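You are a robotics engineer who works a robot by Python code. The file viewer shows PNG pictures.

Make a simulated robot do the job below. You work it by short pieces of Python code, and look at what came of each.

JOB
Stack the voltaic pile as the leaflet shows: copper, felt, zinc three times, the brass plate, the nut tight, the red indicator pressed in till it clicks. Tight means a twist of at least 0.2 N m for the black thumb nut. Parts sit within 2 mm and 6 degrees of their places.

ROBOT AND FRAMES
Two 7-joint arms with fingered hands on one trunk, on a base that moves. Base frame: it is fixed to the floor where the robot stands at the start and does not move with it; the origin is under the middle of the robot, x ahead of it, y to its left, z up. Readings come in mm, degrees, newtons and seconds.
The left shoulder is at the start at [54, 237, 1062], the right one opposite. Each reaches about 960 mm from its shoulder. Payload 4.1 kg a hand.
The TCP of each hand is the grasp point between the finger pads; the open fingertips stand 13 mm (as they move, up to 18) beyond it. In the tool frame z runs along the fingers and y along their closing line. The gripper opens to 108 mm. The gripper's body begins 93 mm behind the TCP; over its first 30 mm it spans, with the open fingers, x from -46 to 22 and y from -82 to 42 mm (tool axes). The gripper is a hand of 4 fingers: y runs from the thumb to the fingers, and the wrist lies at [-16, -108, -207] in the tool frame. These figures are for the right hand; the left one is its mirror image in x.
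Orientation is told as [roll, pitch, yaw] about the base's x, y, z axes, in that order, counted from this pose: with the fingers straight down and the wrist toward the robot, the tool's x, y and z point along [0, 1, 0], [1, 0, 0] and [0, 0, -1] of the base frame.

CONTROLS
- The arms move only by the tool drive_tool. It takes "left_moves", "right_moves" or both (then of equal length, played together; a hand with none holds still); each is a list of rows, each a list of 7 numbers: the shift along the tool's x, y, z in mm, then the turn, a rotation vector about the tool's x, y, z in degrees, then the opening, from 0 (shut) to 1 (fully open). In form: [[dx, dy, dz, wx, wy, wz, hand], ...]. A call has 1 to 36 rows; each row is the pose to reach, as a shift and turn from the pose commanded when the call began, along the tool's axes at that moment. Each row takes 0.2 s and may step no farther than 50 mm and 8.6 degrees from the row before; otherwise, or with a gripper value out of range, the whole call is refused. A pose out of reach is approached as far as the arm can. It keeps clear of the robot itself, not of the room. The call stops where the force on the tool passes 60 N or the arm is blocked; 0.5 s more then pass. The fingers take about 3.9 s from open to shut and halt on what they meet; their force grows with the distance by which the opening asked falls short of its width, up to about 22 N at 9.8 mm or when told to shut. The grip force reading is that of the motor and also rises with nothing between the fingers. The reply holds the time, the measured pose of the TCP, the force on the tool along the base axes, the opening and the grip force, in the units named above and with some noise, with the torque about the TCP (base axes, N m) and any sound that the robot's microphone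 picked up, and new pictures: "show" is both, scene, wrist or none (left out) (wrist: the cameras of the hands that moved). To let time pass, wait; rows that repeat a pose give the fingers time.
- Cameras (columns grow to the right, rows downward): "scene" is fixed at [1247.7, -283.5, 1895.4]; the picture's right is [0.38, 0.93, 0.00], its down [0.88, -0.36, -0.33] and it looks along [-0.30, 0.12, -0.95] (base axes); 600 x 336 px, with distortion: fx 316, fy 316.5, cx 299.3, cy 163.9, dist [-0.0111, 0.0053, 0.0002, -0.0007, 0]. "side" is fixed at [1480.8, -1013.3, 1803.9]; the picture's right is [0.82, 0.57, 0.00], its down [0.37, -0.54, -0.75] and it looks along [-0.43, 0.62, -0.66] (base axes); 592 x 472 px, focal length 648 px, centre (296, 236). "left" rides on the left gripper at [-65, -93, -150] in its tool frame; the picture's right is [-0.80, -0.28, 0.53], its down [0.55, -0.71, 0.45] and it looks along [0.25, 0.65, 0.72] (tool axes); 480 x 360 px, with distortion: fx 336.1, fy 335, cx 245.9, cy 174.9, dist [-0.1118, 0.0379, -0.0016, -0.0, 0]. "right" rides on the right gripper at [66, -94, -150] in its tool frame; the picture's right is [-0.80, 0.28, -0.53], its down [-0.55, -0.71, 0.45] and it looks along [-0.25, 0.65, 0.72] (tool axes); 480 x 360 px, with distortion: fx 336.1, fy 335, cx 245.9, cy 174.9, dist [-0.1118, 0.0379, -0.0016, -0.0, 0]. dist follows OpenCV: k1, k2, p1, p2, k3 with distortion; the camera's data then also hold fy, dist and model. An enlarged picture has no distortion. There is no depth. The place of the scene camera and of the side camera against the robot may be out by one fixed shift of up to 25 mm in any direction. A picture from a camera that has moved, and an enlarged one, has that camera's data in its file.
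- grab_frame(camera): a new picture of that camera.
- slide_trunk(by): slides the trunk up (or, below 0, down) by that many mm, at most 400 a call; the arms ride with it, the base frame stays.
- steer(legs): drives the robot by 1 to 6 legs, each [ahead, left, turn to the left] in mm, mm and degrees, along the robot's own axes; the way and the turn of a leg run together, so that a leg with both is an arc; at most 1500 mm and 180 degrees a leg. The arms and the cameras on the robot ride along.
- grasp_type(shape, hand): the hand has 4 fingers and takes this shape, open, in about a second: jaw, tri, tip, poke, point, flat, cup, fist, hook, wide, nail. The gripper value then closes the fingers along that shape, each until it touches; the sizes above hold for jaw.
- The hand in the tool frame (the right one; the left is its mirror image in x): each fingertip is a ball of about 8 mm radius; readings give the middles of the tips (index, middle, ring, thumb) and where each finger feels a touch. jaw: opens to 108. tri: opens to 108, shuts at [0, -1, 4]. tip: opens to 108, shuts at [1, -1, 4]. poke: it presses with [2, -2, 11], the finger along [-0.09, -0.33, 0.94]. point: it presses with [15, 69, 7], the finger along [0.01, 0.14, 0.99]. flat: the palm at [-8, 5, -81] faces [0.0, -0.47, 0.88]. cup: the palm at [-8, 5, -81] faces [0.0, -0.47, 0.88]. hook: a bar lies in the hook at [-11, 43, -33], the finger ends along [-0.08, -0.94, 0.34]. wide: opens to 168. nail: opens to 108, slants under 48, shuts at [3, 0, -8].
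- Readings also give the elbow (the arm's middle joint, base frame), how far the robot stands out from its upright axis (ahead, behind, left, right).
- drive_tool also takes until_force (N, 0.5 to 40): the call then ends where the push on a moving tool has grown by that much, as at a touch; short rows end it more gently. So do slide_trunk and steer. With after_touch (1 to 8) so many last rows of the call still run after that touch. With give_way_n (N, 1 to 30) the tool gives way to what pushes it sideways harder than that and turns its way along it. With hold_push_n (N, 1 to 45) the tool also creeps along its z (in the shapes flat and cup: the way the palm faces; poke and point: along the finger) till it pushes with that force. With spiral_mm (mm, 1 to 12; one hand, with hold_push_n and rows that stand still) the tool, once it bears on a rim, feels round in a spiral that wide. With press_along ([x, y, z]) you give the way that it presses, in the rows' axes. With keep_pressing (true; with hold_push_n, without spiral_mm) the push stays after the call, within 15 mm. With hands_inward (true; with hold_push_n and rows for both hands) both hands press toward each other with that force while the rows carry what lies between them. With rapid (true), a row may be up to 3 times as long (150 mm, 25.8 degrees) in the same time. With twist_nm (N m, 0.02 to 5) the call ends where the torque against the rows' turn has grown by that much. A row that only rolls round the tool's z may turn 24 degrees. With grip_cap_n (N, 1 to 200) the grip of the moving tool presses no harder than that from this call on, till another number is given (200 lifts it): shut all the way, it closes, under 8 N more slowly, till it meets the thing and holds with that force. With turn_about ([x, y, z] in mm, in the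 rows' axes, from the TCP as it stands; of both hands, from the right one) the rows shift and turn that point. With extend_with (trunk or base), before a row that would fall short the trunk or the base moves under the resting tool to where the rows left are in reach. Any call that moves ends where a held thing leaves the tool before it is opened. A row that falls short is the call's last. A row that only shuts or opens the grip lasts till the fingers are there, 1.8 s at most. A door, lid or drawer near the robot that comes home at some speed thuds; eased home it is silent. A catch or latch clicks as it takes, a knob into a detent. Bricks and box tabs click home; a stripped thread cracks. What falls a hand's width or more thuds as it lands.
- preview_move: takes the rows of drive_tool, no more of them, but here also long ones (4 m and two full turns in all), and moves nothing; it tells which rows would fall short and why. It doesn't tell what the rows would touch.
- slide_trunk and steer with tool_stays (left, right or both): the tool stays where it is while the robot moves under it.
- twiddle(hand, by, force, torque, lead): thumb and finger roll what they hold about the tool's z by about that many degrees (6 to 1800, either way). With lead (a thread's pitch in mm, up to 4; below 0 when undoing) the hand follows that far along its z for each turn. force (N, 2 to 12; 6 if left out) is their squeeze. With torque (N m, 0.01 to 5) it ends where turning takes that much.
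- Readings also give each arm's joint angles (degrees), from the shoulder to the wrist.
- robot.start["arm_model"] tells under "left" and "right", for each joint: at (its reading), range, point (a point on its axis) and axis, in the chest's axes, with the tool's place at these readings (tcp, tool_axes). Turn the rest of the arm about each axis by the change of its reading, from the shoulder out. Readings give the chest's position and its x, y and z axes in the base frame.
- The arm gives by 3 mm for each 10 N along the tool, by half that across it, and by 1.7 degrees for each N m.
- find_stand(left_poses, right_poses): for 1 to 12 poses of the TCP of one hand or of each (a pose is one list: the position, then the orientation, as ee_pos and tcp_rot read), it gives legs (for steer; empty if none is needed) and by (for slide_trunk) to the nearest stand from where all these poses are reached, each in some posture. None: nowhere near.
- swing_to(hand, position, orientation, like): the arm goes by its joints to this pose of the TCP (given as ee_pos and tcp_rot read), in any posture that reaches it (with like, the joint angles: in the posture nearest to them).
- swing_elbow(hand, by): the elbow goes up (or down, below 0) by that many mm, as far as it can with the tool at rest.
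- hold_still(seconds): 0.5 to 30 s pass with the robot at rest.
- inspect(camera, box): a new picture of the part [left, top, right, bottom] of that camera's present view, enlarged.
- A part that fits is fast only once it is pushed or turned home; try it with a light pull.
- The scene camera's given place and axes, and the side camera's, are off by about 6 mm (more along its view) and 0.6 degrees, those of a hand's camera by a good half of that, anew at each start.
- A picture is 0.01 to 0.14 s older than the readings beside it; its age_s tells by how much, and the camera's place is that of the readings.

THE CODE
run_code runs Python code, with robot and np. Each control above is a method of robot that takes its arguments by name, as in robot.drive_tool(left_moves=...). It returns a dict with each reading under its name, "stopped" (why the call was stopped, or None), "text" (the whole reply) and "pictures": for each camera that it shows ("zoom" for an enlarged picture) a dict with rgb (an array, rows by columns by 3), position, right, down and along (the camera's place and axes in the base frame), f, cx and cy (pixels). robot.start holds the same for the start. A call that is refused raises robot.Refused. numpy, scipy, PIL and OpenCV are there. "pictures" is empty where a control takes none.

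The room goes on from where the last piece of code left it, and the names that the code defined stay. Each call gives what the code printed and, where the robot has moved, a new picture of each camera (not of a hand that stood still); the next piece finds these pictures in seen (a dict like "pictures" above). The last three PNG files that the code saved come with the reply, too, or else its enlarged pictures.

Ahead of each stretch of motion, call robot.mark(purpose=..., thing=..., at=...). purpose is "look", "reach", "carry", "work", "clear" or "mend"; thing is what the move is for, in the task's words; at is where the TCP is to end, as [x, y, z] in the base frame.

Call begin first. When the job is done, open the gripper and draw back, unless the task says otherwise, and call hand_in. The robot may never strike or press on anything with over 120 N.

Request:
begin()

```text
The code runs in /workdir/runs/start0.
t: 0.0
left_ee_pos: [74.0, 195.1, 353.6]
left_tcp_rot: [-23.7, 40.9, 30.2]
left_ft_force: [-0.4, -0.4, -0.2]
left_wrist_torque: [0.02, -0.02, -0.03]
left_width: 107.6
left_finger_force: 0.1
left_shape: jaw
left_fingertips: [[-8.7, 60.9, 3.9], [10.5, 62.5, 3.8], [28.1, 61.1, -0.2], [6.8, -60.0, 2.2]]
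left_joint angles: [-47.4, 7.5, -14.1, 106.4, 21.3, -52.6, 35.8]
left_elbow: [-202.6, 249.9, 777.0]
right_ee_pos: [558.4, -290.7, 1138.0]
right_tcp_rot: [0.2, 0.1, 0.0]
right_ft_force: [0.3, 0.3, 0.6]
right_wrist_torque: [0.03, -0.03, 0.06]
right_width: 108.0
right_finger_force: 0.0
right_shape: jaw
right_fingertips: [[8.7, 61.2, 3.9], [-10.2, 62.3, 4.1], [-27.7, 61.8, -0.2], [-7.1, -61.2, 1.4]]
right_joint angles: [79.9, 75.2, -29.8, 100.3, -98.7, 102.8, -140.2]
right_elbow: [306.4, -537.5, 1156.6]
trunk travel left (down, up): [-562.0, 378.0]
robot x, y, heading: [-0.9, -4.2, 0.0]
stands out: [640.0, 289.0, 350.0, 621.0]
chest position: [1.9, -1.0, 1055.0]
chest axes: [[1.0, 0.0, -0.0014], [0.0, 1.0, 0.0009], [0.0014, -0.0009, 1.0]]
at 0 s; pictures: scene, right, left, side
```

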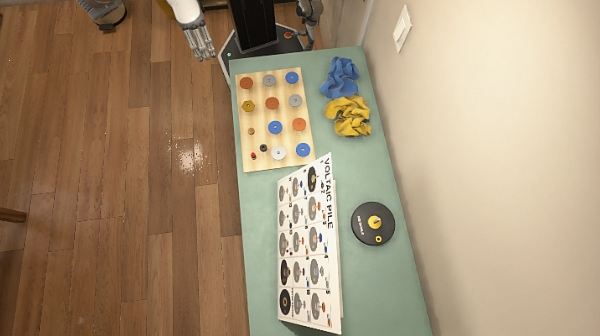

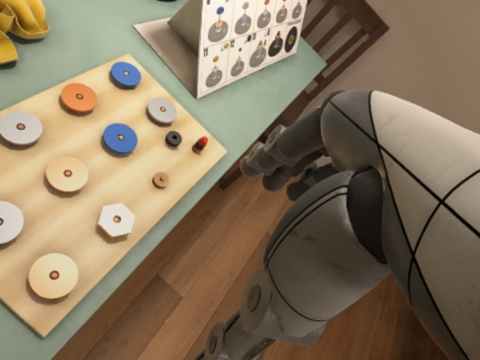

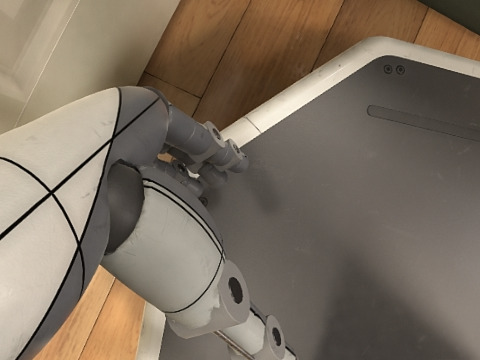

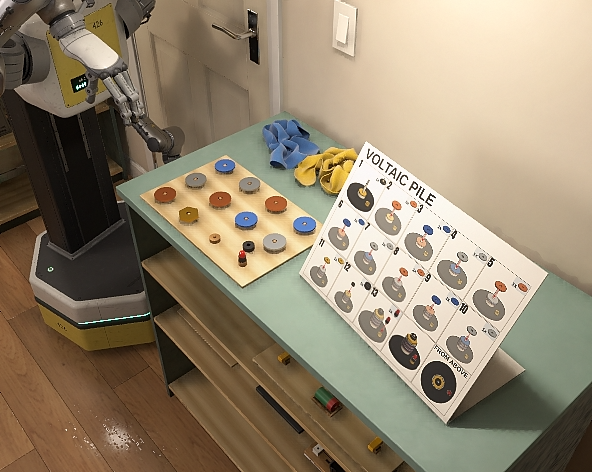

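```python
import numpy as np, cv2
from PIL import Image
def save(p,name):
    Image.fromarray(p['rgb'] if isinstance(p,dict) else p).save(name)
print(robot.start.keys())
r=robot.inspect(camera='side',box=[295,135,555,425]); print(r['text']); z1=r['pictures']['zoom']; print({k:v for k,v in z1.items() if k!='rgb'}, z1['rgb'].shape); save(z1,'a.png')
r=robot.inspect(camera='side',box=[135,145,325,295]); z2=r['pictures']['zoom']; save(z2,'b.png')
r=robot.inspect(camera='scene',box=[340,190,410,260]); z3=r['pictures']['zoom']; save(z3,'c.png')
print(robot.start['arm_model'])
```

```text
dict_keys(['stopped', 'text', 't', 'left_ee_pos', 'left_tcp_rot', 'left_ft_force', 'left_wrist_torque', 'left_width', 'left_finger_force', 'left_shape', 'left_fingertips', 'left_joint angles', 'left_elbow', 'right_ee_pos', 'right_tcp_rot', 'right_ft_force', 'right_wrist_torque', 'right_width', 'right_finger_force', 'right_shape', 'right_fingertips', 'right_joint angles', 'right_elbow', 'trunk travel left (down, up)', 'robot x, y, heading', 'stands out', 'chest position', 'chest axes', 'pictures', 'arm_model'])
1.63 times; it has an f, cx and cy of its own
{'position': array([ 1480.8, -1013.3,  1803.9]), 'right': array([0.823 , 0.5681, 0.    ]), 'down': array([ 0.3744, -0.5423, -0.7522]), 'along': array([-0.4273,  0.619 , -0.659 ]), 'f': 1055.3, 'cx': 110.2, 'cy': 164.4, 'age_s': 0.097} (472, 592, 3)
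{'left': {'at': [-47.43, 7.54, -14.14, 106.45, 21.31, -52.56, 35.84], 'range': [[-66.0, 170.0], [-23.0, 147.0], [-147.0, 147.0], [2.0, 144.0], [-164.0, 164.0], [-115.0, 115.0], [-172.0, 172.0]], 'point': [[68.5, 166.7, 0.2], [52.5, 238.2, 6.9], [-30.8, 242.3, -72.1], [-203.4, 251.2, -279.3], [-127.9, 248.1, -359.6], [57.0, 301.1, -492.4], [64.8, 285.1, -544.5]], 'axis': [[0.0004, -0.9556, -0.2946], [0.6775, 0.217, -0.7028], [0.7251, -0.0363, 0.6877], [-0.0456, -0.999, -0.0047], [-0.8643, 0.0371, 0.5016], [0.1395, -0.9405, 0.31], [-0.1419, 0.2908, 0.9462]], 'slides': [False, False, False, False, False, False, False], 'tcp': [73.6, 197.0, -701.4], 'tool_axes': [[-0.6869, 0.6594, -0.3056], [0.6546, 0.3787, -0.6543], [-0.3157, -0.6495, -0.6918]]}, 'right': {'at': [79.88, 75.17, -29.82, 100.31, -98.71, 102.77, -140.19], 'range': [[-66.0, 170.0], [-23.0, 147.0], [-147.0, 147.0], [2.0, 144.0], [-164.0, 164.0], [-115.0, 115.0], [-172.0, 172.0]], 'point': [[68.5, -164.7, 0.5], [89.9, -232.9, 17.8], [149.8, -329.1, 36.5], [307.5, -538.3, 101.3], [375.9, -495.6, 176.4], [446.8, -305.2, 292.1], [480.0, -305.2, 248.2]], 'axis': [[-0.0004, -0.9551, 0.2964], [-0.1744, -0.2918, -0.9404], [0.5217, -0.8374, 0.1631], [-0.6378, -0.2559, 0.7264], [0.4641, 0.625, 0.6277], [-0.511, 0.7677, -0.3867], [0.6031, -0.0004, -0.7977]], 'slides': [False, False, False, False, False, False, False], 'tcp': [555.4, -289.1, 85.3], 'tool_axes': [[-0.0003, 1.0, -0.0007], [1.0, 0.0003, 0.0016], [0.0016, -0.0007, -1.0]]}}
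at 0 s; pictures: a.png, b.png, c.png
```

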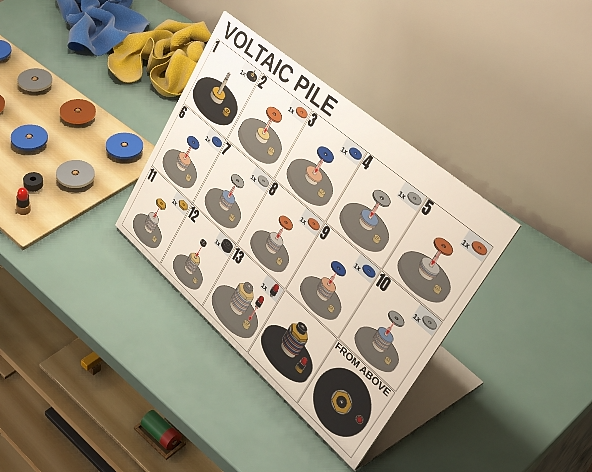

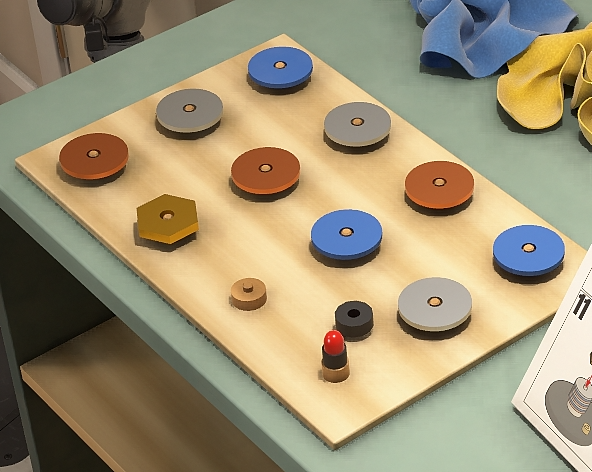

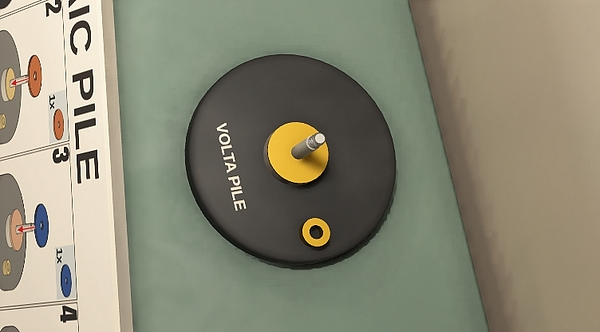

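```python
def zoom(cam,box,name=None):
    r=robot.inspect(camera=cam,box=[int(b) for b in box]); z=r['pictures']['zoom']
    if name: save(z,name)
    return z
zoom('side',[340,150,440,250],'a.png');
zoom('side',[305,240,405,350],'b.png');
zoom('side',[380,315,480,415],'c.png');
```

```text
at 0 s; pictures: a.png, b.png, c.png
```

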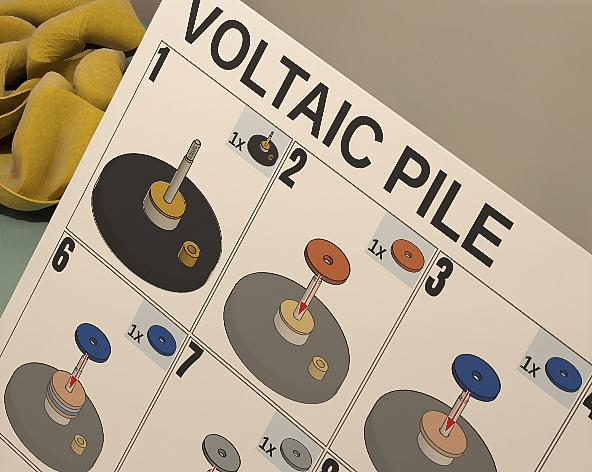

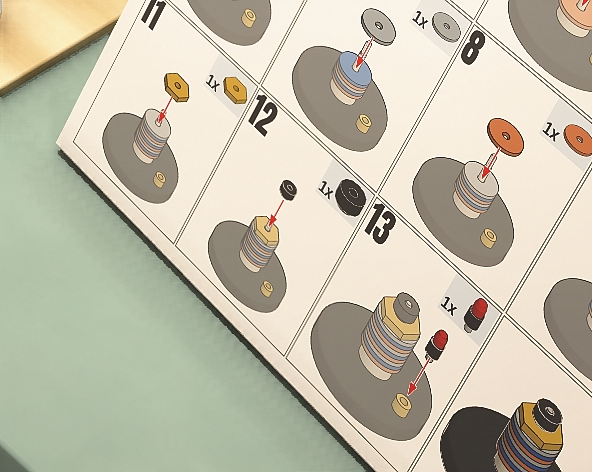

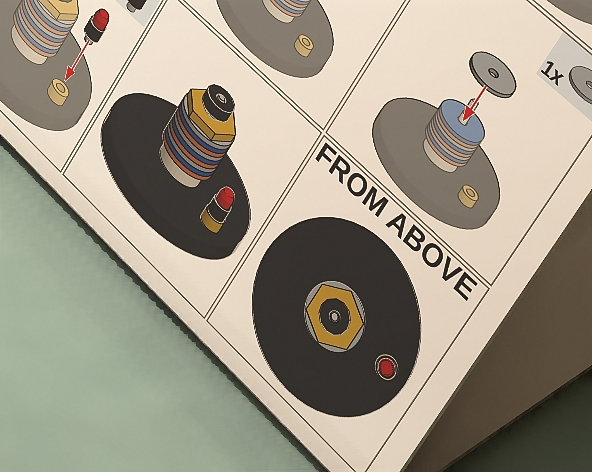

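```python
zs1=zoom('scene',[230,62,320,120],'a.png');
zs2=zoom('scene',[230,115,320,175],'b.png');
zr=zoom('right',[0,40,240,340],'c.png');
for z in (zs1,zs2,zr): print({k:v for k,v in z.items() if k!='rgb'}, z['rgb'].shape)
print({k:v for k,v in robot.start['pictures']['right'].items() if k!='rgb'})
print({k:v for k,v in robot.start['pictures']['scene'].items() if k!='rgb'})
```

```text
{'position': array([1247.7, -283.5, 1895.4]), 'right': array([0.3778, 0.9259, 0.    ]), 'down': array([ 0.8754, -0.3572, -0.3256]), 'along': array([-0.3015,  0.123 , -0.9455]), 'f': 1806.8, 'cx': 439.0, 'cy': 582.6, 'age_s': 0.096} (332, 600, 3)
{'position': array([1247.7, -283.5, 1895.4]), 'right': array([0.3778, 0.9259, 0.    ]), 'down': array([ 0.8754, -0.3572, -0.3256]), 'along': array([-0.3015,  0.123 , -0.9455]), 'f': 1748.6, 'cx': 434.3, 'cy': 270.5, 'age_s': 0.096} (332, 600, 3)
{'position': array([ 466.4, -226.3, 1287.2]), 'right': array([ 0.2835, -0.7987,  0.5307]), 'down': array([-0.7059, -0.5483, -0.4483]), 'along': array([ 0.6491, -0.2476, -0.7193]), 'f': 372.8, 'cx': 300.3, 'cy': 159.7, 'age_s': 0.065} (358, 480, 3)
{'position': array([ 466.4, -226.3, 1287.2]), 'right': array([ 0.2835, -0.7987,  0.5307]), 'down': array([-0.7059, -0.5483, -0.4483]), 'along': array([ 0.6491, -0.2476, -0.7193]), 'f': 336.1, 'cx': 245.9, 'cy': 174.9, 'fy': 335.0, 'dist': array([-0.1118,  0.0379, -0.0016, -0.    ,  0.    ]), 'model': 'radial', 'age_s': 0.065}
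{'position': array([1247.7, -283.5, 1895.4]), 'right': array([0.3778, 0.9259, 0.    ]), 'down': array([ 0.8754, -0.3572, -0.3256]), 'along': array([-0.3015,  0.123 , -0.9455]), 'f': 316.0, 'cx': 299.3, 'cy': 163.9, 'fy': 316.5, 'dist': array([-0.0111,  0.0053,  0.0002, -0.0007,  0.    ]), 'model': 'radial', 'age_s': 0.096}
at 0 s; pictures: a.png, b.png, c.png
```

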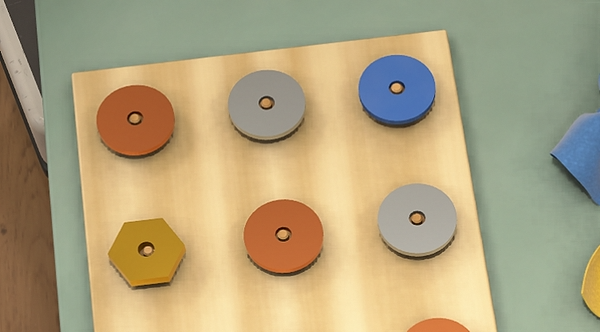

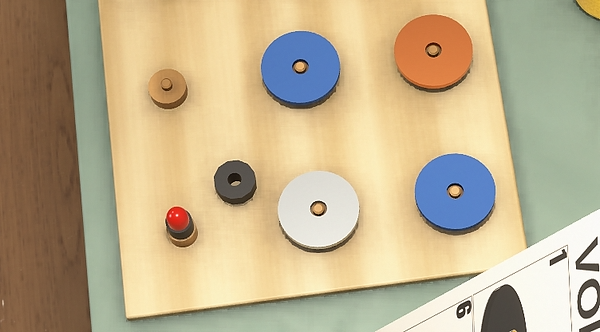

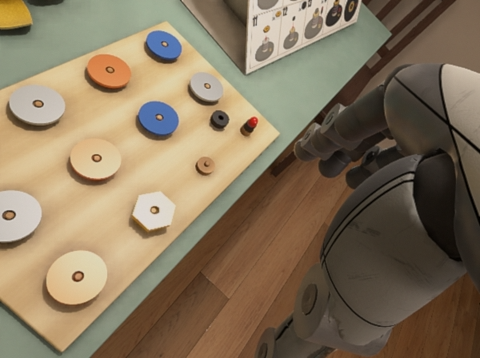

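```python
def ray(p,u,v):
    fx=p['f']; fy=p.get('fy',fx)
    if 'dist' in p and p['dist'] is not None:
        K=np.array([[fx,0,p['cx']],[0,fy,p['cy']],[0,0,1.]])
        x,y=cv2.undistortPoints(np.array([[[u,v]]],float),K,np.array(p['dist'],float))[0,0]
    else:
        x=(u-p['cx'])/fx; y=(v-p['cy'])/fy
    d=np.array(p['along'])+x*np.array(p['right'])+y*np.array(p['down'])
    return np.array(p['position'],float), d/np.linalg.norm(d)
def proj(p,X):
    X=np.atleast_2d(np.array(X,float))-p['position']
    c=np.stack([X@p['right'],X@p['down'],X@p['along']],1)
    fx=p['f']; fy=p.get('fy',fx)
    K=np.array([[fx,0,p['cx']],[0,fy,p['cy']],[0,0,1.]])
    d=np.array(p['dist'],float) if 'dist' in p else np.zeros(5)
    return cv2.projectPoints(c,np.zeros(3),np.zeros(3),K,d)[0][:,0,:]
def tri(rays):
    A=np.zeros((3,3));b=np.zeros(3)
    for o,d in rays:
        M=np.eye(3)-np.outer(d,d);A+=M;b+=M@o
    X=np.linalg.solve(A,b)
    return X,[round(float(np.linalg.norm(np.cross(X-o,d))),1) for o,d in rays]
def onz(p,u,v,z):
    o,d=ray(p,u,v); return o+d*(z-o[2])/d[2]
np.set_printoptions(precision=2,suppress=True,linewidth=150)
obs={
 'cu1':[(zs1,135,119),(z2,94,153.5),(zr,78.5,276.5)],
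 'zn1':[(zs1,266.5,103),(z2,189.5,107.5),(zr,9,215)],
 'fe1':[(zs1,397,87.5),(z2,280,65)],
 'brass':[(zs1,147,250),(z2,167,215.5),(zr,154.5,210)],
 'cu2':[(zs1,283,234.5),(z2,265,168),(zr,96.5,157.5)],
 'zn2':[(zs1,417,218),(z2,357.5,121),(zr,38,103.5)],
 'peg':[(zs2,166.5,83.5),(z2,248,285.5),(zr,207,163)],
 'fe2':[(zs2,300,66.5),(z2,346.5,232),(zr,159.5,117.5)],
 'cu3':[(zs2,433,50),(z2,439.5,182),(zr,109.5,70.5)],
 'nut':[(zs2,234.5,179),(z2,353.5,313),(zr,220.5,118)],
 'zn3':[(zs2,318,208.5),(z2,435,301),(zr,207,87)],
 'fe3':[(zs2,454.5,190.5),(z2,529,247.5),(zr,164,44.5)],
 'led':[(zs2,176.5,214),(z2,333.5,337),(zr,254.5,120)],
 'corner':[(zs2,127,317),(z2,334,444),(zr,279,133.5)],
 'corner2':[(zs1,73,73),(z2,15,160),(zr,62,350)],
}
for k,o in obs.items():
    R=[ray(*a) for a in o]
    print(k,tri(R[:2]), tri(R) if len(R)>2 else '')
```

```text
cu1 (array([ 568.61, -215.84,  903.32]), [0.3, 0.3]) (array([ 556.71, -209.48,  890.27]), [5.9, 4.0, 3.4])
zn1 (array([ 589.7 , -134.34,  904.44]), [0.5, 0.5]) (array([ 576.96, -127.86,  890.13]), [5.0, 5.6, 3.7])
fe1 (array([610.58, -52.93, 904.62]), [0.5, 0.5]) 
brass (array([ 660.94, -239.79,  903.8 ]), [0.3, 0.3]) (array([ 648.68, -232.61,  888.19]), [7.0, 4.8, 3.9])
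cu2 (array([ 682.16, -157.81,  903.  ]), [0.3, 0.3]) (array([ 669.14, -149.98,  886.08]), [6.3, 6.1, 3.8])
zn2 (array([704.07, -76.64, 905.03]), [0.2, 0.2]) (array([689.84, -67.73, 885.46]), [5.4, 8.2, 5.2])
peg (array([ 753.05, -262.26,  900.61]), [0.2, 0.2]) (array([ 740.88, -254.37,  882.46]), [8.0, 5.6, 4.6])
fe2 (array([ 774.5 , -181.08,  902.45]), [0.2, 0.2]) (array([ 761.45, -172.53,  882.59]), [7.1, 7.3, 4.5])
cu3 (array([795.96, -99.98, 903.8 ]), [0.1, 0.1]) (array([782.04, -89.85, 881.52]), [6.6, 8.9, 5.5])
nut (array([ 830.2 , -245.04,  902.21]), [0.2, 0.2]) (array([ 817.99, -236.52,  881.5 ]), [8.3, 7.0, 4.9])
zn3 (array([ 867.81, -204.62,  902.43]), [0.4, 0.4]) (array([ 855.18, -195.33,  879.52]), [8.2, 8.5, 5.3])
fe3 (array([ 888.8 , -123.36,  903.18]), [0.6, 0.6]) (array([ 876.25, -112.51,  879.25]), [7.6, 9.3, 5.6])
led (array([ 845.83, -285.39,  919.42]), [0.5, 0.5]) (array([ 834.55, -277.5 ,  899.72]), [8.5, 6.5, 5.0])
corner (array([ 883.21, -335.45,  884.75]), [0.5, 0.5]) (array([ 873.05, -327.65,  864.66]), [9.3, 5.7, 5.8])
corner2 (array([ 509.59, -240.82,  887.43]), [0.2, 0.2]) (array([ 501.46, -235.46,  878.62]), [5.1, 1.6, 3.9])
at 0 s; pictures: none, as the robot has not moved
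```

```python
from scipy.optimize import least_squares
from scipy.spatial.transform import Rotation as Rot
P={k:tri([ray(*a) for a in o[:2]])[0] for k,o in obs.items()}
def res(x):
    r=[]
    for k,o in obs.items():
        if len(o)>2:
            r+=list(proj(zr,P[k]+x[:3])[0]-o[2][1:])
    return np.array(r)
s=least_squares(res,np.zeros(3)); print(s.x,np.round(s.fun,1))
zb=zoom('scene',[345,195,401,251],'a.png')
zl=zoom('scene',[260,140,420,336],'b.png')
zn=zoom('side',[200,225,270,280],'c.png')
for z in (zb,zl,zn): print({k:v for k,v in z.items() if k in('f','cx','cy')})
```

```text
[ -9.62  10.42 -31.86] [-0.5 -1.4  1.4 -2.1 -1.3  0.6  0.6  0.2  2.6 -1.7 -0.9  1.3  0.2 -0.1  2.3 -1.3 -0.2  0.6  0.7 -0.6  2.  -0.4 -1.4  1.6 -1.1  2.3 -3.6  2.2]
{'f': 1871.8, 'cx': -137.5, 'cy': -184.2}
{'f': 533.8, 'cx': 230.6, 'cy': 40.4}
{'f': 5483.7, 'cx': 811.9, 'cy': 96.5}
at 0 s; pictures: a.png, b.png, c.png
```

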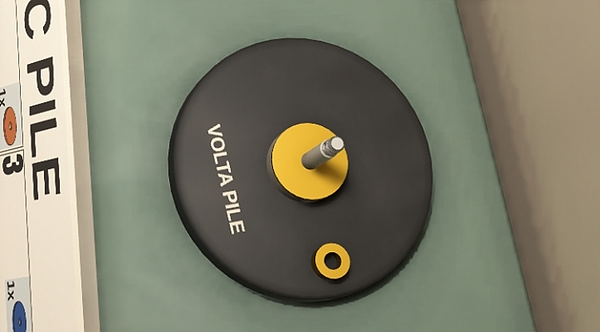

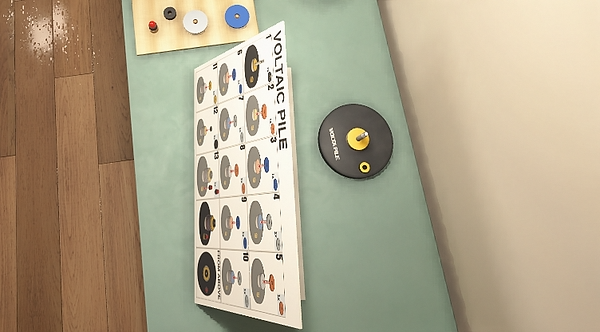

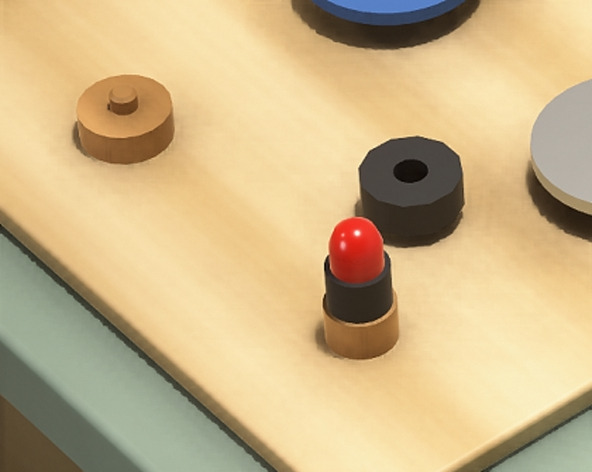

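```python
S0=robot.start['pictures']; sc=S0['scene']; sd=S0['side']
sh=s.x.copy()
def T2(a,b): 
    X,e=tri([ray(*a),ray(*b)]); return X+sh,e
print('leaf top-left',T2((zl,283.5,21),(z1,223,11)))
print('leaf top-right',T2((zl,302,328),(z1,520,227)))
print('leaf bot-left',T2((zl,194,69),(z1,116,226)))
print('leaf bot-right',T2((zl,195.5,303),(z1,356,468)))
print('leaf back-right',T2((zl,305,299),(z1,483,383)))
print('table near right',T2((sc,229,60),(sd,116,186)))
print('table near left',T2((sc,361,46),(sd,284,111)))
for nm,(u,v) in dict(a=(249,335),b=(433,335),c=(240,200),d=(400,200)).items(): print(nm,onz(sc,u,v,880)+sh)
print('base c',onz(zb,300,170,895)+sh, 'edge',onz(zb,168,170,895)+sh,onz(zb,433,170,895)+sh)
print('plat',onz(zb,310,161,915)+sh,onz(zb,272,161,915)+sh,onz(zb,349,161,915)+sh)
for z in (960,970,980,990,1000): print('top',z,onz(zb,337,143.5,z)+sh)
print('sock',onz(zb,332.5,260.5,905)+sh)
for u,v in [(219,57),(224,78),(300,34),(235,30)]: print('robot base',onz(sc,u,v,250))
zoom('side',[0,0,300,380],'a.png')
zoom('scene',[150,0,450,168],'b.png')
```

```text
leaf top-left (array([ 998.32,  -89.65, 1110.32]), [1.1, 1.1])
leaf top-right (array([1388.87, -235.87, 1103.16]), [1.1, 1.1])
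leaf bot-left (array([ 944.89, -230.21,  852.05]), [1.5, 1.5])
leaf bot-right (array([1335.11, -376.73,  850.53]), [1.5, 1.5])
leaf back-right (array([1401.98, -199.54,  845.55]), [2.3, 2.3])
table near right (array([ 423.45, -232.02,  850.97]), [1.1, 1.1])
table near left (array([562.57, 258.47, 862.51]), [1.7, 1.7])
a [1340.07 -470.49  848.14]
b [1540.69   19.05  848.14]
c [ 956.45 -367.64  848.14]
d [1154.49  117.3   848.14]
base c [1190.85   -3.07  863.14] edge [1164.39  -67.93  863.14] [1217.52   62.28  863.14]
plat [1189.59   -1.56  883.14] [1182.11  -19.89  883.14] [1197.26   17.25  883.14]
top 960 [1189.12    2.34  928.14]
top 970 [1189.64   -0.6   938.14]
top 980 [1190.17   -3.55  948.14]
top 990 [1190.69   -6.49  958.14]
top 1000 [1191.21   -9.44  968.14]
sock [1239.38  -11.04  873.14]
robot base [-118.88 -267.13  250.  ]
robot base [  39.17 -284.91  250.  ]
robot base [-91.6  268.06 250.  ]
robot base [-279.9  -108.66  250.  ]
at 0 s; pictures: a.png, b.png
```

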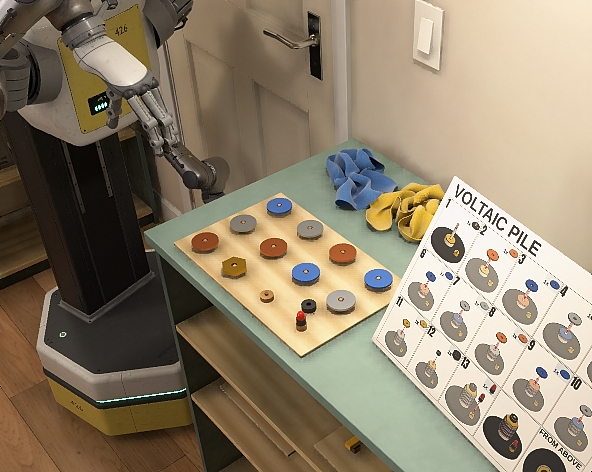

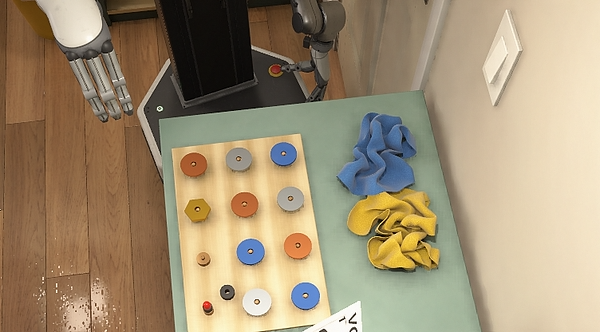

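```python
zbase=zoom('side',[10,210,190,370],'a.png')
zarm=zoom('side',[0,0,190,170],'b.png')
zarm2=zoom('scene',[130,0,330,112],'c.png')
for yaw in (-15,10,40,75):
    r=robot.find_stand(right_poses=[[1190,-2,890,0,0,yaw],[1190,-2,1000,0,0,yaw],[1240,-11,890,0,0,yaw],[560,-205,870,0,0,yaw],[600,-42,870,0,0,yaw],[836,-275,880,0,0,yaw]])
    print(yaw,r['text'])
    r=robot.find_stand(left_poses=[[1190,-2,890,0,0,yaw],[1190,-2,1000,0,0,yaw],[1240,-11,890,0,0,yaw],[560,-205,870,0,0,yaw],[600,-42,870,0,0,yaw],[836,-275,880,0,0,yaw]])
    print(' L',yaw,r['text'])
```

```text
-15 legs: [[600.0, -600.0, 0.0], [0.0, 0.0, 90.0]]
by: 0.0
 L -15 legs: [[750.0, -675.0, 0.0]]
by: 100.0
10 legs: [[600.0, -600.0, 0.0], [0.0, 0.0, 90.0]]
by: 0.0
 L 10 legs: [[825.0, -675.0, 0.0]]
by: 0.0
40 legs: [[600.0, -600.0, 0.0], [0.0, 0.0, 90.0]]
by: 200.0
 L 40 legs: [[825.0, -750.0, 0.0]]
by: 0.0
75 legs: [[750.0, -675.0, 0.0], [0.0, 0.0, 90.0]]
by: 0.0
 L 75 legs: [[750.0, -675.0, 0.0]]
by: 300.0
at 0 s; pictures: scene, side, a.png, b.png, c.png
```

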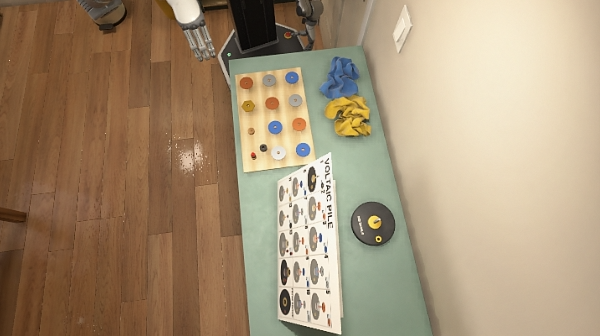

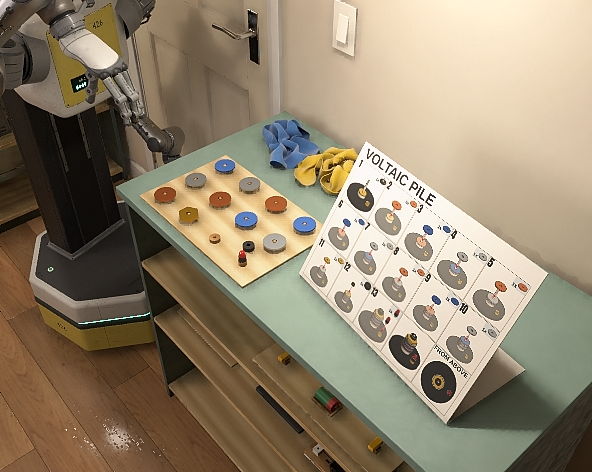

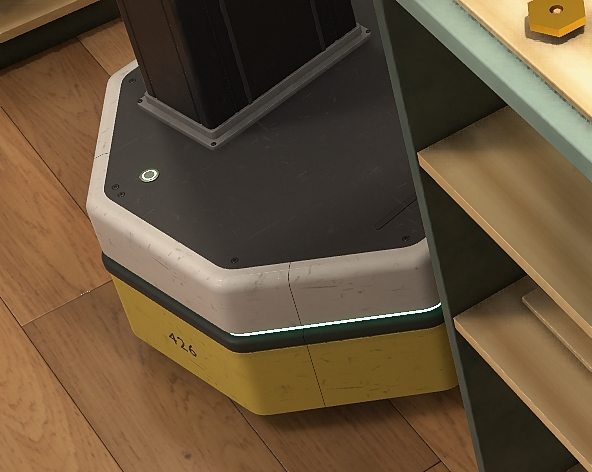

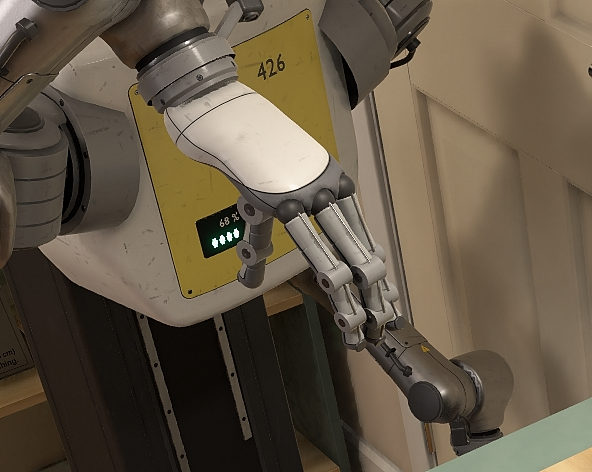

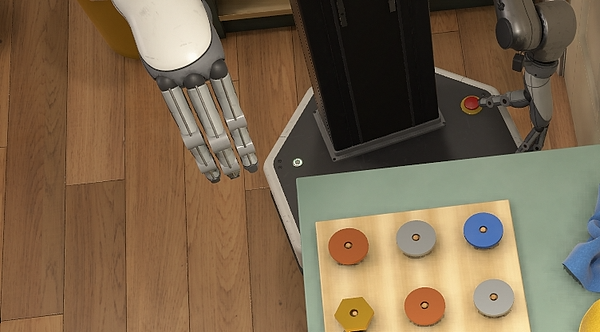

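```python
print('btn',T2((zbase,149,175),(zarm2,297.5,162)))
print('corner side',T2((zbase,88,203),(zarm2,263,165)))
zt=T2((zbase,149,175),(zarm2,297.5,162))[0][2]-sh[2]
for u,v in [(110,72),(88,205),(222,285),(420,265),(440,250),(133,60)]: print('side top',onz(zbase,u,v,zt-10)+sh)
for u,v in [(263,165),(280,130),(312,88),(436,68),(490,88),(520,135),(302,268)]: print('scene top',onz(zarm2,u,v,zt-10)+sh)
for u,v in [(375,37),(479,62),(222,131),(140,355)]: print('left cam',onz(S0['left'],u,v,zt+sh[2]-10))
for u,v in [(135,330),(258,415),(455,387)]: print('bottom',onz(zbase,u,v,30+30)+sh)
print('table foot',onz(sd,170,410,30)+sh,onz(sd,155,340,30)+sh, onz(sd,185,430,30)+sh)
print('chair?',onz(sc,25,217,30)+sh,onz(sc,0,212,450)+sh)
print('bin',onz(sc,110,28,30)+sh, 'yellow',onz(sc,172,20,30)+sh)
print('glare',onz(sc,190,155,30)+sh, onz(sd,120,437,30)+sh)
for u,v in [(0,0),(0,100),(0,335),(150,335)]: print('floor view',onz(sc,u,v,30)+sh)
zoom('scene',[0,100,260,336],'a.png'); zoom('right',[200,0,480,200],'b.png'); zoom('side',[60,380,200,472],'c.png')
```

```text
btn (array([ -75.43, -195.32,  273.83]), [0.9, 0.9])
corner side (array([ -95.24, -262.94,  273.77]), [0.7, 0.7])
side top [-265.26  -99.4   263.83]
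side top [-102.03 -260.05  263.83]
side top [ 114.01 -256.75  263.83]
side top [ 266.67 -116.09  263.83]
side top [268.66 -87.75 263.83]
side top [-260.37  -69.21  263.83]
scene top [-104.52 -263.1   263.83]
scene top [-175.06 -203.98  263.83]
scene top [-253.21 -107.83  263.83]
scene top [-203.31  155.18  263.83]
scene top [-110.23  242.59  263.83]
scene top [ 26.   255.21 263.83]
scene top [ 157.92 -264.86  263.83]
left cam [253.97 113.54 263.83]
left cam [256.56  11.66 263.83]
left cam [144.88 226.98 263.83]
left cam [-52.44 257.8  263.83]
bottom [-127.27 -249.     28.14]
bottom [  93.34 -253.45   28.14]
bottom [250.94 -94.51  28.14]
table foot [ 468.15 -254.72   -1.86] [228.4  -73.49  -1.86] [ 555.85 -281.55   -1.86]
chair? [  336.87 -1659.94    -1.86] [  472.35 -1451.97   418.14]
bin [-860.96 -920.49   -1.86] yellow [-759.19 -478.96   -1.86]
glare [ 327.81 -646.37   -1.86] [ 408.18 -412.98   -1.86]
floor view [-1445.27 -1646.46    -1.86]
floor view [ -540.36 -1725.71    -1.86]
floor view [  929.71 -1853.37    -1.86]
floor view [ 1228.62 -1119.87    -1.86]
at 0 s; pictures: a.png, b.png, c.png
```

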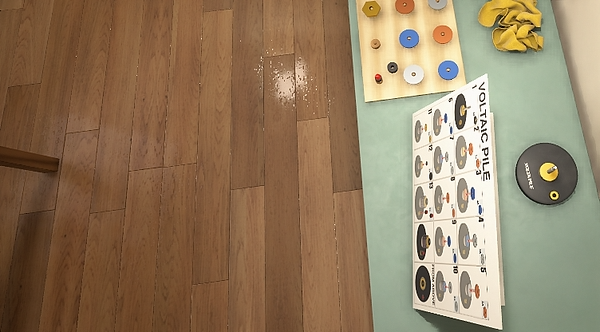

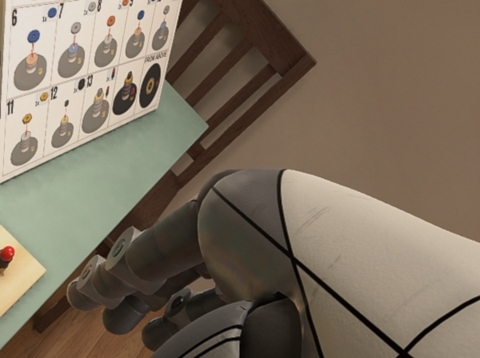

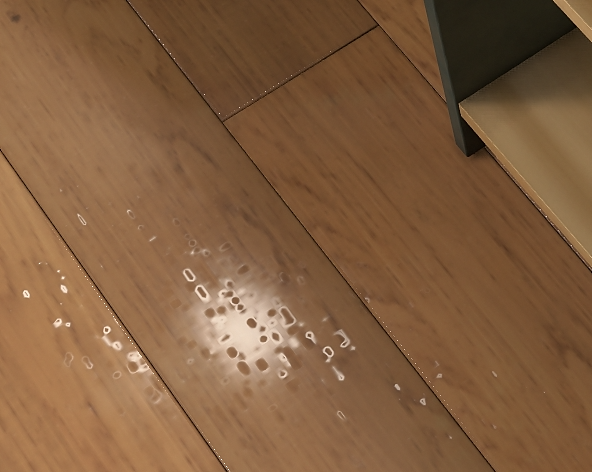

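```python
AM=robot.start['arm_model']['right']
q_at=np.array(AM['at']); JP=np.array(AM['point']); JA=np.array(AM['axis']); JA/=np.linalg.norm(JA,axis=1)[:,None]; JR=np.array(AM['range'])
def fk(q):
    R=np.eye(3);t=np.zeros(3);pts=[]
    for i in range(7):
        pts.append(R@JP[i]+t)
        Ri=Rot.from_rotvec(JA[i]*np.radians(q[i]-q_at[i])).as_matrix()
        t=R@(JP[i]-Ri@JP[i])+t; R=R@Ri
    return R@np.array(AM['tcp'])+t, R@np.array(AM['tool_axes']).T, np.array(pts)
R0=np.array([[0,1,0],[1,0,0],[0,0,-1.]]).T
def Rtool(rpy): return Rot.from_euler('xyz',rpy,degrees=True).as_matrix()@R0
def rpy_of(R): return Rot.from_matrix(R@R0.T).as_euler('xyz',degrees=True)
print(Rtool(robot.start['left_tcp_rot']).T, robot.start['arm_model']['left']['tool_axes'])
def Rz(d): return Rot.from_euler('z',d,degrees=True).as_matrix()
def ik(pos,R,stand,q0,w=0.02,qn=None):
    x,y,h,tr=stand
    p=Rz(h).T@(np.array(pos)-[x,y,1055+tr]); Rr=Rz(h).T@R
    qn=q0 if qn is None else qn
    def f(q):
        t,Rq,_=fk(q)
        return np.r_[t-p,Rot.from_matrix(Rq@Rr.T).as_rotvec()*300,w*(q-qn)]
    s=least_squares(f,np.clip(q0,JR[:,0]+1,JR[:,1]-1),bounds=(JR[:,0],JR[:,1]))
    t,Rq,pts=fk(s.x)
    return s.x,np.linalg.norm(s.fun[:6]),pts@Rz(h).T+[x,y,1055+tr]
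TO=np.array([423,-232.]); ta=np.array([0.968,-0.252]); tn=np.array([0.252,0.968])
def tb(a,n): return TO+a*ta+n*tn
LT0=np.array([998,-90,1110.]);LT1=np.array([1389,-236,1105.]);LB0=np.array([945,-230,852.])
def segd(a,b,c,d):
    s=np.linspace(0,1,60)[:,None]; A=a+(b-a)*s; B=c+(d-c)*s
    return np.min(np.linalg.norm(A[:,None]-B[None],axis=2))
for a,ht,tr in [(150,90,250),(150,110,250),(150,135,250),(250,110,250),(250,135,250),(250,135,350),(100,120,200)]:
    st=(*tb(a,-325),ht-14.6,tr)
    print('stand',a,ht,tr,np.round(st))
    q=q_at.copy()
    for nm,pos,yaw in [('hi',[780,-170,1100],60),('cu1',[559,-205,878],60),('fe1',[601,-42,878],60),('led',[836,-275,890],60),('fe3',[879,-113,878],60),('pile',[1190,-2,895],45),('pile',[1190,-2,895],20),('pile',[1190,-2,895],-10),('sock',[1240,-11,895],20)]:
        q,e,pts=ik(pos,Rtool([0,0,yaw]),st,q)
        print('  ',nm,yaw,np.round(q),round(e,1),'elb',np.round(pts[3]),'clr',round(segd(pts[3],pts[5],LT0,LT1)))
print(robot.preview_move(right_moves=[[0,50,50,0,0,0,1]]))
```

```text
[[-0.69  0.66 -0.3 ]
 [ 0.65  0.38 -0.65]
 [-0.32 -0.65 -0.69]] [[-0.6869, 0.6594, -0.3056], [0.6546, 0.3787, -0.6543], [-0.3157, -0.6495, -0.6918]]
stand 150 90 250 [ 486. -584.   75.  250.]
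   hi 60 [  58.   56.  -42.  135. -128.  111.  -92.] 0.0 elb [1055. -359. 1243.] clr 268
   cu1 60 [  54.   18.  -79.  118. -159.  115.  -68.] 0.0 elb [ 852. -267. 1095.] clr 230
   fe1 60 [  60.   22.  -71.   96. -154.   94.  -84.] 0.0 elb [ 875. -247. 1141.] clr 202
   led 60 [  45.   69.  -79.  140. -161.   86.  -75.] 0.0 elb [1096. -459. 1224.] clr 329
   fe3 60 [  54.   63.  -75.  112. -148.   69.  -89.] 0.0 elb [1076. -401. 1231.] clr 197
   pile 45 [  52.   60.  -62.   52. -119.   44. -136.] 0.0 elb [1071. -395. 1223.] clr 10
   pile 20 [  57.   56.  -64.   49. -131.   59. -107.] 0.0 elb [1052. -361. 1226.] clr 19
   pile -10 [  63.   46.  -64.   32. -133.   74.  -88.] 0.0 elb [1004. -301. 1221.] clr 34
   sock 20 [  56.   55.  -62.   39. -127.   54. -117.] 0.0 elb [1050. -359. 1222.] clr 22
stand 150 110 250 [ 486. -584.   95.  250.]
   hi 60 [  29.   79.  -14.  144. -120.  110.  -88.] 15.4 elb [1065. -331. 1263.] clr 254
   cu1 60 [  60.   32.  -90.  127. -146.  115.  -39.] 0.0 elb [ 798. -137. 1156.] clr 210
   fe1 60 [  66.   45.  -86.  110. -143.   92.  -59.] 0.0 elb [ 864. -135. 1225.] clr 182
   led 60 [ -36.   20.   21.  144. -164.   80. -150.] 14.1 elb [ 862. -694. 1007.] clr 341
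   fe3 60 [ -12.   33.   15.  124. -164.   86. -144.] 0.0 elb [ 934. -523.  990.] clr 204
   pile 45 [   6.   48.   31.   70. -154.   67. -163.] 0.0 elb [1005. -401. 1068.] clr 11
   pile 20 [  10.   53.   20.   71. -164.   77. -129.] 0.0 elb [1016. -381. 1091.] clr 9
   pile -10 [  20.   58.    3.   60. -164.   91.  -97.] 0.0 elb [1020. -328. 1133.] clr 4
   sock 20 [  10.   63.    7.   59. -150.   67. -126.] 0.0 elb [1049. -381. 1146.] clr 5
stand 150 135 250 [ 486. -584.  120.  250.]
   hi 60 [  31.  147.  -66.  144. -111.   40.  -80.] 60.0 elb [ 909. -363. 1591.] clr 333
   cu1 60 [  57.   47. -101.  139. -141.  115.  -10.] 0.0 elb [ 686.  -33. 1180.] clr 325
   fe1 60 [  65.   71. -102.  126. -142.   87.  -35.] 0.0 elb [ 796.  -37. 1297.] clr 281
   led 60 [ -59.   -5.   45.  144. -151.   64. -161.] 0.5 elb [ 766. -710. 1082.] clr 351
   fe3 60 [ -35.   15.   49.  129. -156.   78. -156.] 0.0 elb [ 856. -539. 1001.] clr 204
   pile 45 [ -24.   43.   66.   70. -147.   64. -172.] 0.0 elb [ 961. -380. 1069.] clr 11
   pile 20 [ -21.   44.   63.   75. -164.   75. -141.] 0.0 elb [ 957. -360. 1068.] clr 14
   pile -10 [ -22.   55.   48.   67. -164.   89. -103.] 0.0 elb [ 984. -321. 1121.] clr 4
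   sock 20 [ -30.   54.   53.   61. -149.   64. -136.] 0.0 elb [1001. -364. 1135.] clr 3
stand 250 110 250 [ 583. -610.   95.  250.]
   hi 60 [  66.   66.  -55.  143. -119.  115.  -63.] 0.0 elb [1068. -217. 1309.] clr 221
   cu1 60 [  63.   19.  -86.  113. -143.  115.  -43.] 0.0 elb [ 810. -155. 1148.] clr 202
   fe1 60 [  67.   31.  -82.   97. -142.   95.  -62.] 0.0 elb [ 875. -140. 1200.] clr 161
   led 60 [  87.   29. -142.  144. -150.   92.    7.] 0.2 elb [ 842. -116. 1302.] clr 237
   fe3 60 [  99.   44. -147.  122. -149.   60.  -16.] 0.0 elb [ 916. -138. 1402.] clr 183
   pile 45 [  90.   74. -147.   77. -119.   21.  -73.] 0.0 elb [1090. -248. 1392.] clr 36
   pile 20 [  88.   71. -145.   73. -103.   36.  -66.] 0.0 elb [1076. -231. 1383.] clr 54
   pile -10 [  84.   66. -140.   62.  -84.   54.  -59.] 0.0 elb [1060. -212. 1356.] clr 84
   sock 20 [  84.   74. -143.   67.  -98.   32.  -76.] 0.0 elb [1096. -250. 1372.] clr 58
stand 250 135 250 [ 583. -610.  120.  250.]
   hi 60 [ -66.  112.   63.  144. -109.   92.  -58.] 38.1 elb [1037. -213. 1442.] clr 320
   cu1 60 [ -66.  147.   44.  137. -117.   58.  -27.] 182.3 elb [ 844. -112. 1483.] clr 353
   fe1 60 [ -66.  147.   37.  121. -118.   51.  -39.] 136.6 elb [ 847. -112. 1481.] clr 327
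   led 60 [ -50.  -20.   40.  144. -159.   61. -172.] 44.7 elb [ 755. -712. 1036.] clr 345
   fe3 60 [ -35.   38.   23.  134. -164.   86. -119.] 0.1 elb [1051. -475. 1061.] clr 204
   pile 45 [ -33.   50.   46.   84. -143.   64. -142.] 0.0 elb [1091. -422. 1116.] clr 5
   pile 20 [ -26.   49.   46.   86. -158.   82. -119.] 0.0 elb [1076. -389. 1098.] clr 8
   pile -10 [ -19.   54.   40.   79. -164.  100.  -93.] 0.0 elb [1069. -335. 1106.] clr 6
   sock 20 [ -31.   54.   45.   78. -152.   74. -120.] 0.0 elb [1095. -394. 1128.] clr 3
stand 250 135 350 [ 583. -610.  120.  350.]
   hi 60 [  -4.   85.   -9.  144. -132.  102.  -68.] 49.9 elb [1073. -221. 1364.] clr 269
   cu1 60 [  37.   38.  -78.  117. -159.  115.  -38.] 0.0 elb [ 792. -128. 1163.] clr 216
   fe1 60 [  41.   52.  -73.  105. -153.   94.  -52.] 0.0 elb [ 855.  -93. 1238.] clr 192
   led 60 [  55.   42. -145.  135. -164.  101.   20.] 0.0 elb [ 778.  -74. 1243.] clr 244
   fe3 60 [  70.   62. -147.  120. -164.   69.   -0.] 10.8 elb [ 851.  -49. 1380.] clr 189
   pile 45 [  45.   91. -125.   77. -164.   19.  -22.] 0.0 elb [1026. -157. 1417.] clr 41
   pile 20 [  48.   89. -128.   69. -114.   23.  -48.] 0.0 elb [1018. -148. 1412.] clr 60
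   pile -10 [  42.   87. -120.   59.  -83.   39.  -56.] 0.0 elb [1017. -147. 1392.] clr 96
   sock 20 [  38.   89. -123.   61. -101.   16.  -63.] 0.0 elb [1034. -165. 1398.] clr 67
stand 100 120 200 [ 438. -572.  105.  200.]
   hi 60 [  20.  147.  -38.  144. -103.   41.  -83.] 22.4 elb [ 880. -429. 1563.] clr 359
   cu1 60 [ -66.  147.   45.  144. -126.   63.  -31.] 124.6 elb [ 818. -159. 1434.] clr 356
   fe1 60 [ -66.  147.   41.  125. -125.   54.  -45.] 87.3 elb [ 820. -159. 1432.] clr 333
   led 60 [ -52.   21.   43.  144. -143.   73. -152.] 16.3 elb [ 843. -703. 1036.] clr 340
   fe3 60 [ -26.   34.   38.  128. -151.   85. -149.] 0.0 elb [ 903. -525.  977.] clr 204
   pile 45 [  -8.   54.   50.   67. -146.   68. -171.] 0.0 elb [ 968. -381. 1050.] clr 14
   pile 20 [  -4.   53.   47.   71. -164.   79. -143.] 0.0 elb [ 959. -357. 1044.] clr 19
   pile -10 [   1.   63.   29.   62. -164.   91. -106.] 0.0 elb [ 977. -319. 1098.] clr 9
   sock 20 [  -9.   64.   37.   57. -150.   68. -139.] 0.0 elb [ 994. -363. 1106.] clr 6
{'stopped': None, 'text': 'every row is in reach\nright fingertips at the last pose, as now bent (base frame): [[668.0, -281.0, 1085.0], [669.0, -300.0, 1085.0], [669.0, -318.0, 1089.0], [546.0, -297.0, 1087.0]]', 'every row is in reach': '', 'right fingertips at the last pose, as now bent (base frame)': [[668.0, -281.0, 1085.0], [669.0, -300.0, 1085.0], [669.0, -318.0, 1089.0], [546.0, -297.0, 1087.0]], 'pictures': {}}
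at 0 s; pictures: scene, side
```

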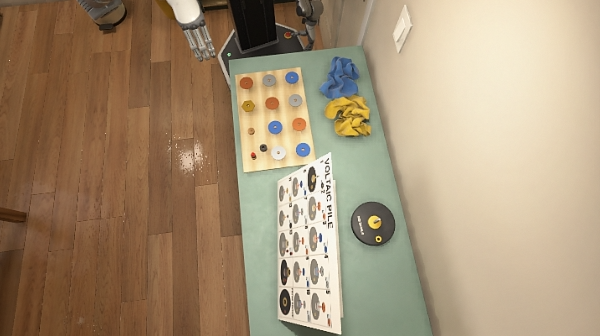

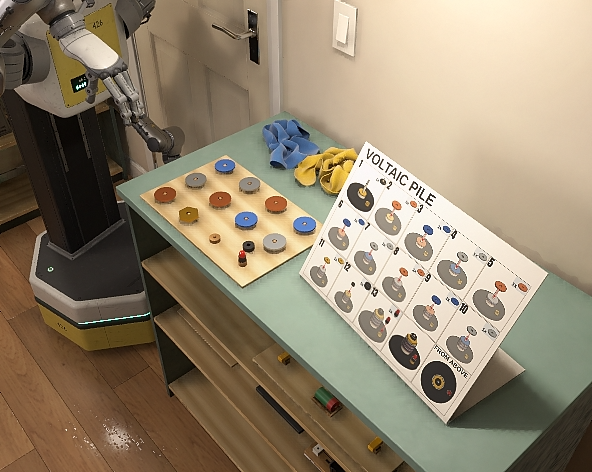

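```python
def rodr(a,t):
    K=np.array([[0,-a[2],a[1]],[a[2],0,-a[0]],[-a[1],a[0],0]]); return np.eye(3)+np.sin(t)*K+(1-np.cos(t))*K@K
class Arm:
    def __init__(s,h):
        M=robot.start['arm_model'][h]; s.h=h
        s.at=np.array(M['at']);s.P=np.array(M['point']);s.A=np.array(M['axis']);s.A/=np.linalg.norm(s.A,axis=1)[:,None];s.L=np.array(M['range']);s.tcp=np.array(M['tcp']);s.ax=Rot.from_matrix(np.array(M['tool_axes']).T).as_matrix()
    def fk(s,q):
        R=np.eye(3);t=np.zeros(3);pts=[];axs=[]
        for i in range(7):
            pts.append(R@s.P[i]+t);axs.append(R@s.A[i])
            Ri=rodr(s.A[i],np.radians(q[i]-s.at[i])); t=R@(s.P[i]-Ri@s.P[i])+t; R=R@Ri
        return R@s.tcp+t,R@s.ax,np.array(pts),np.array(axs)
    def J(s,q):
        t,R,p,a=s.fk(q); return t,R,p,np.vstack([np.cross(a,t-p).T,300*a.T])
    def ik(s,p,Rr,q,it=30,cen=0):
        q=q.copy()
        for k in range(it):
            t,R,pts,J=s.J(q); e=np.r_[p-t,300*Rot.from_matrix(Rr@R.T).as_rotvec()]
            if np.linalg.norm(e)<0.3 and k>0: break
            Ji=J.T@np.linalg.inv(J@J.T+25*np.eye(6)); dq=np.degrees(Ji@e)
            if cen and k==0: dq+=(np.eye(7)-Ji@J)@(cen*(s.L.mean(1)-q))
            m=np.abs(dq).max(); dq*=min(1,20/m); q=np.clip(q+dq,s.L[:,0],s.L[:,1])
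        return q,np.linalg.norm(e)
    def manifold(s,p,Rr,seeds):
        out=[]
        for q0 in seeds:
            q,e=s.ik(p,Rr,q0,80)
            if e<1: break
        else: return out
        out=[q]
        for sg in (1,-1):
            qq=q.copy();prev=None
            for k in range(45):
                n=np.linalg.svd(s.J(qq)[3])[2][-1]
                if prev is None: n=n*sg
                elif n@prev<0: n=-n
                prev=n; q2=qq+8*n
                if (q2<s.L[:,0]).any() or (q2>s.L[:,1]).any(): break
                qq,e=s.ik(p,Rr,q2,6)
                if e>1: break
                out=out+[qq] if sg>0 else [qq]+out
        return out
    def swivel(s,q):
        _,_,p,_=s.fk(q); S,E,W=p[1],p[3],p[5]; u=(W-S)/np.linalg.norm(W-S)
        up=np.array([0,0,1.])-u[2]*u; up/=np.linalg.norm(up); out=np.cross(up,u)*(1 if s.h=='left' else -1)
        return np.degrees(np.arctan2((E-S)@out,(E-S)@up))
AL,AR=Arm('left'),Arm('right')
qR=AR.at.copy()
for sg in ([1,1,-1,1,-1,1,-1],[1,1,1,1,1,1,1],[1,1,-1,1,-1,-1,-1],[1,1,1,1,1,1,-1]):
    t,R,p,_=AL.fk(qR*sg); print(sg,t,rpy_of(R),p[3])
```

```text
[1, 1, -1, 1, -1, 1, -1] [ 84.23 721.87 326.29] [ 18.57 -29.86 117.05] [281.23 555.05 109.46]
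[1, 1, 1, 1, 1, 1, 1] [555.25 291.31  84.62] [-0.06 -0.08 -0.01] [307.46 540.51 100.17]
[1, 1, -1, 1, -1, -1, -1] [385.56 410.45 468.19] [-106.14   24.71   12.58] [281.23 555.05 109.46]
[1, 1, 1, 1, 1, 1, -1] [567.52 342.1   93.82] [ 40.14  23.11 -58.72] [307.46 540.51 100.17]
at 0 s; pictures: none, as the robot has not moved
```

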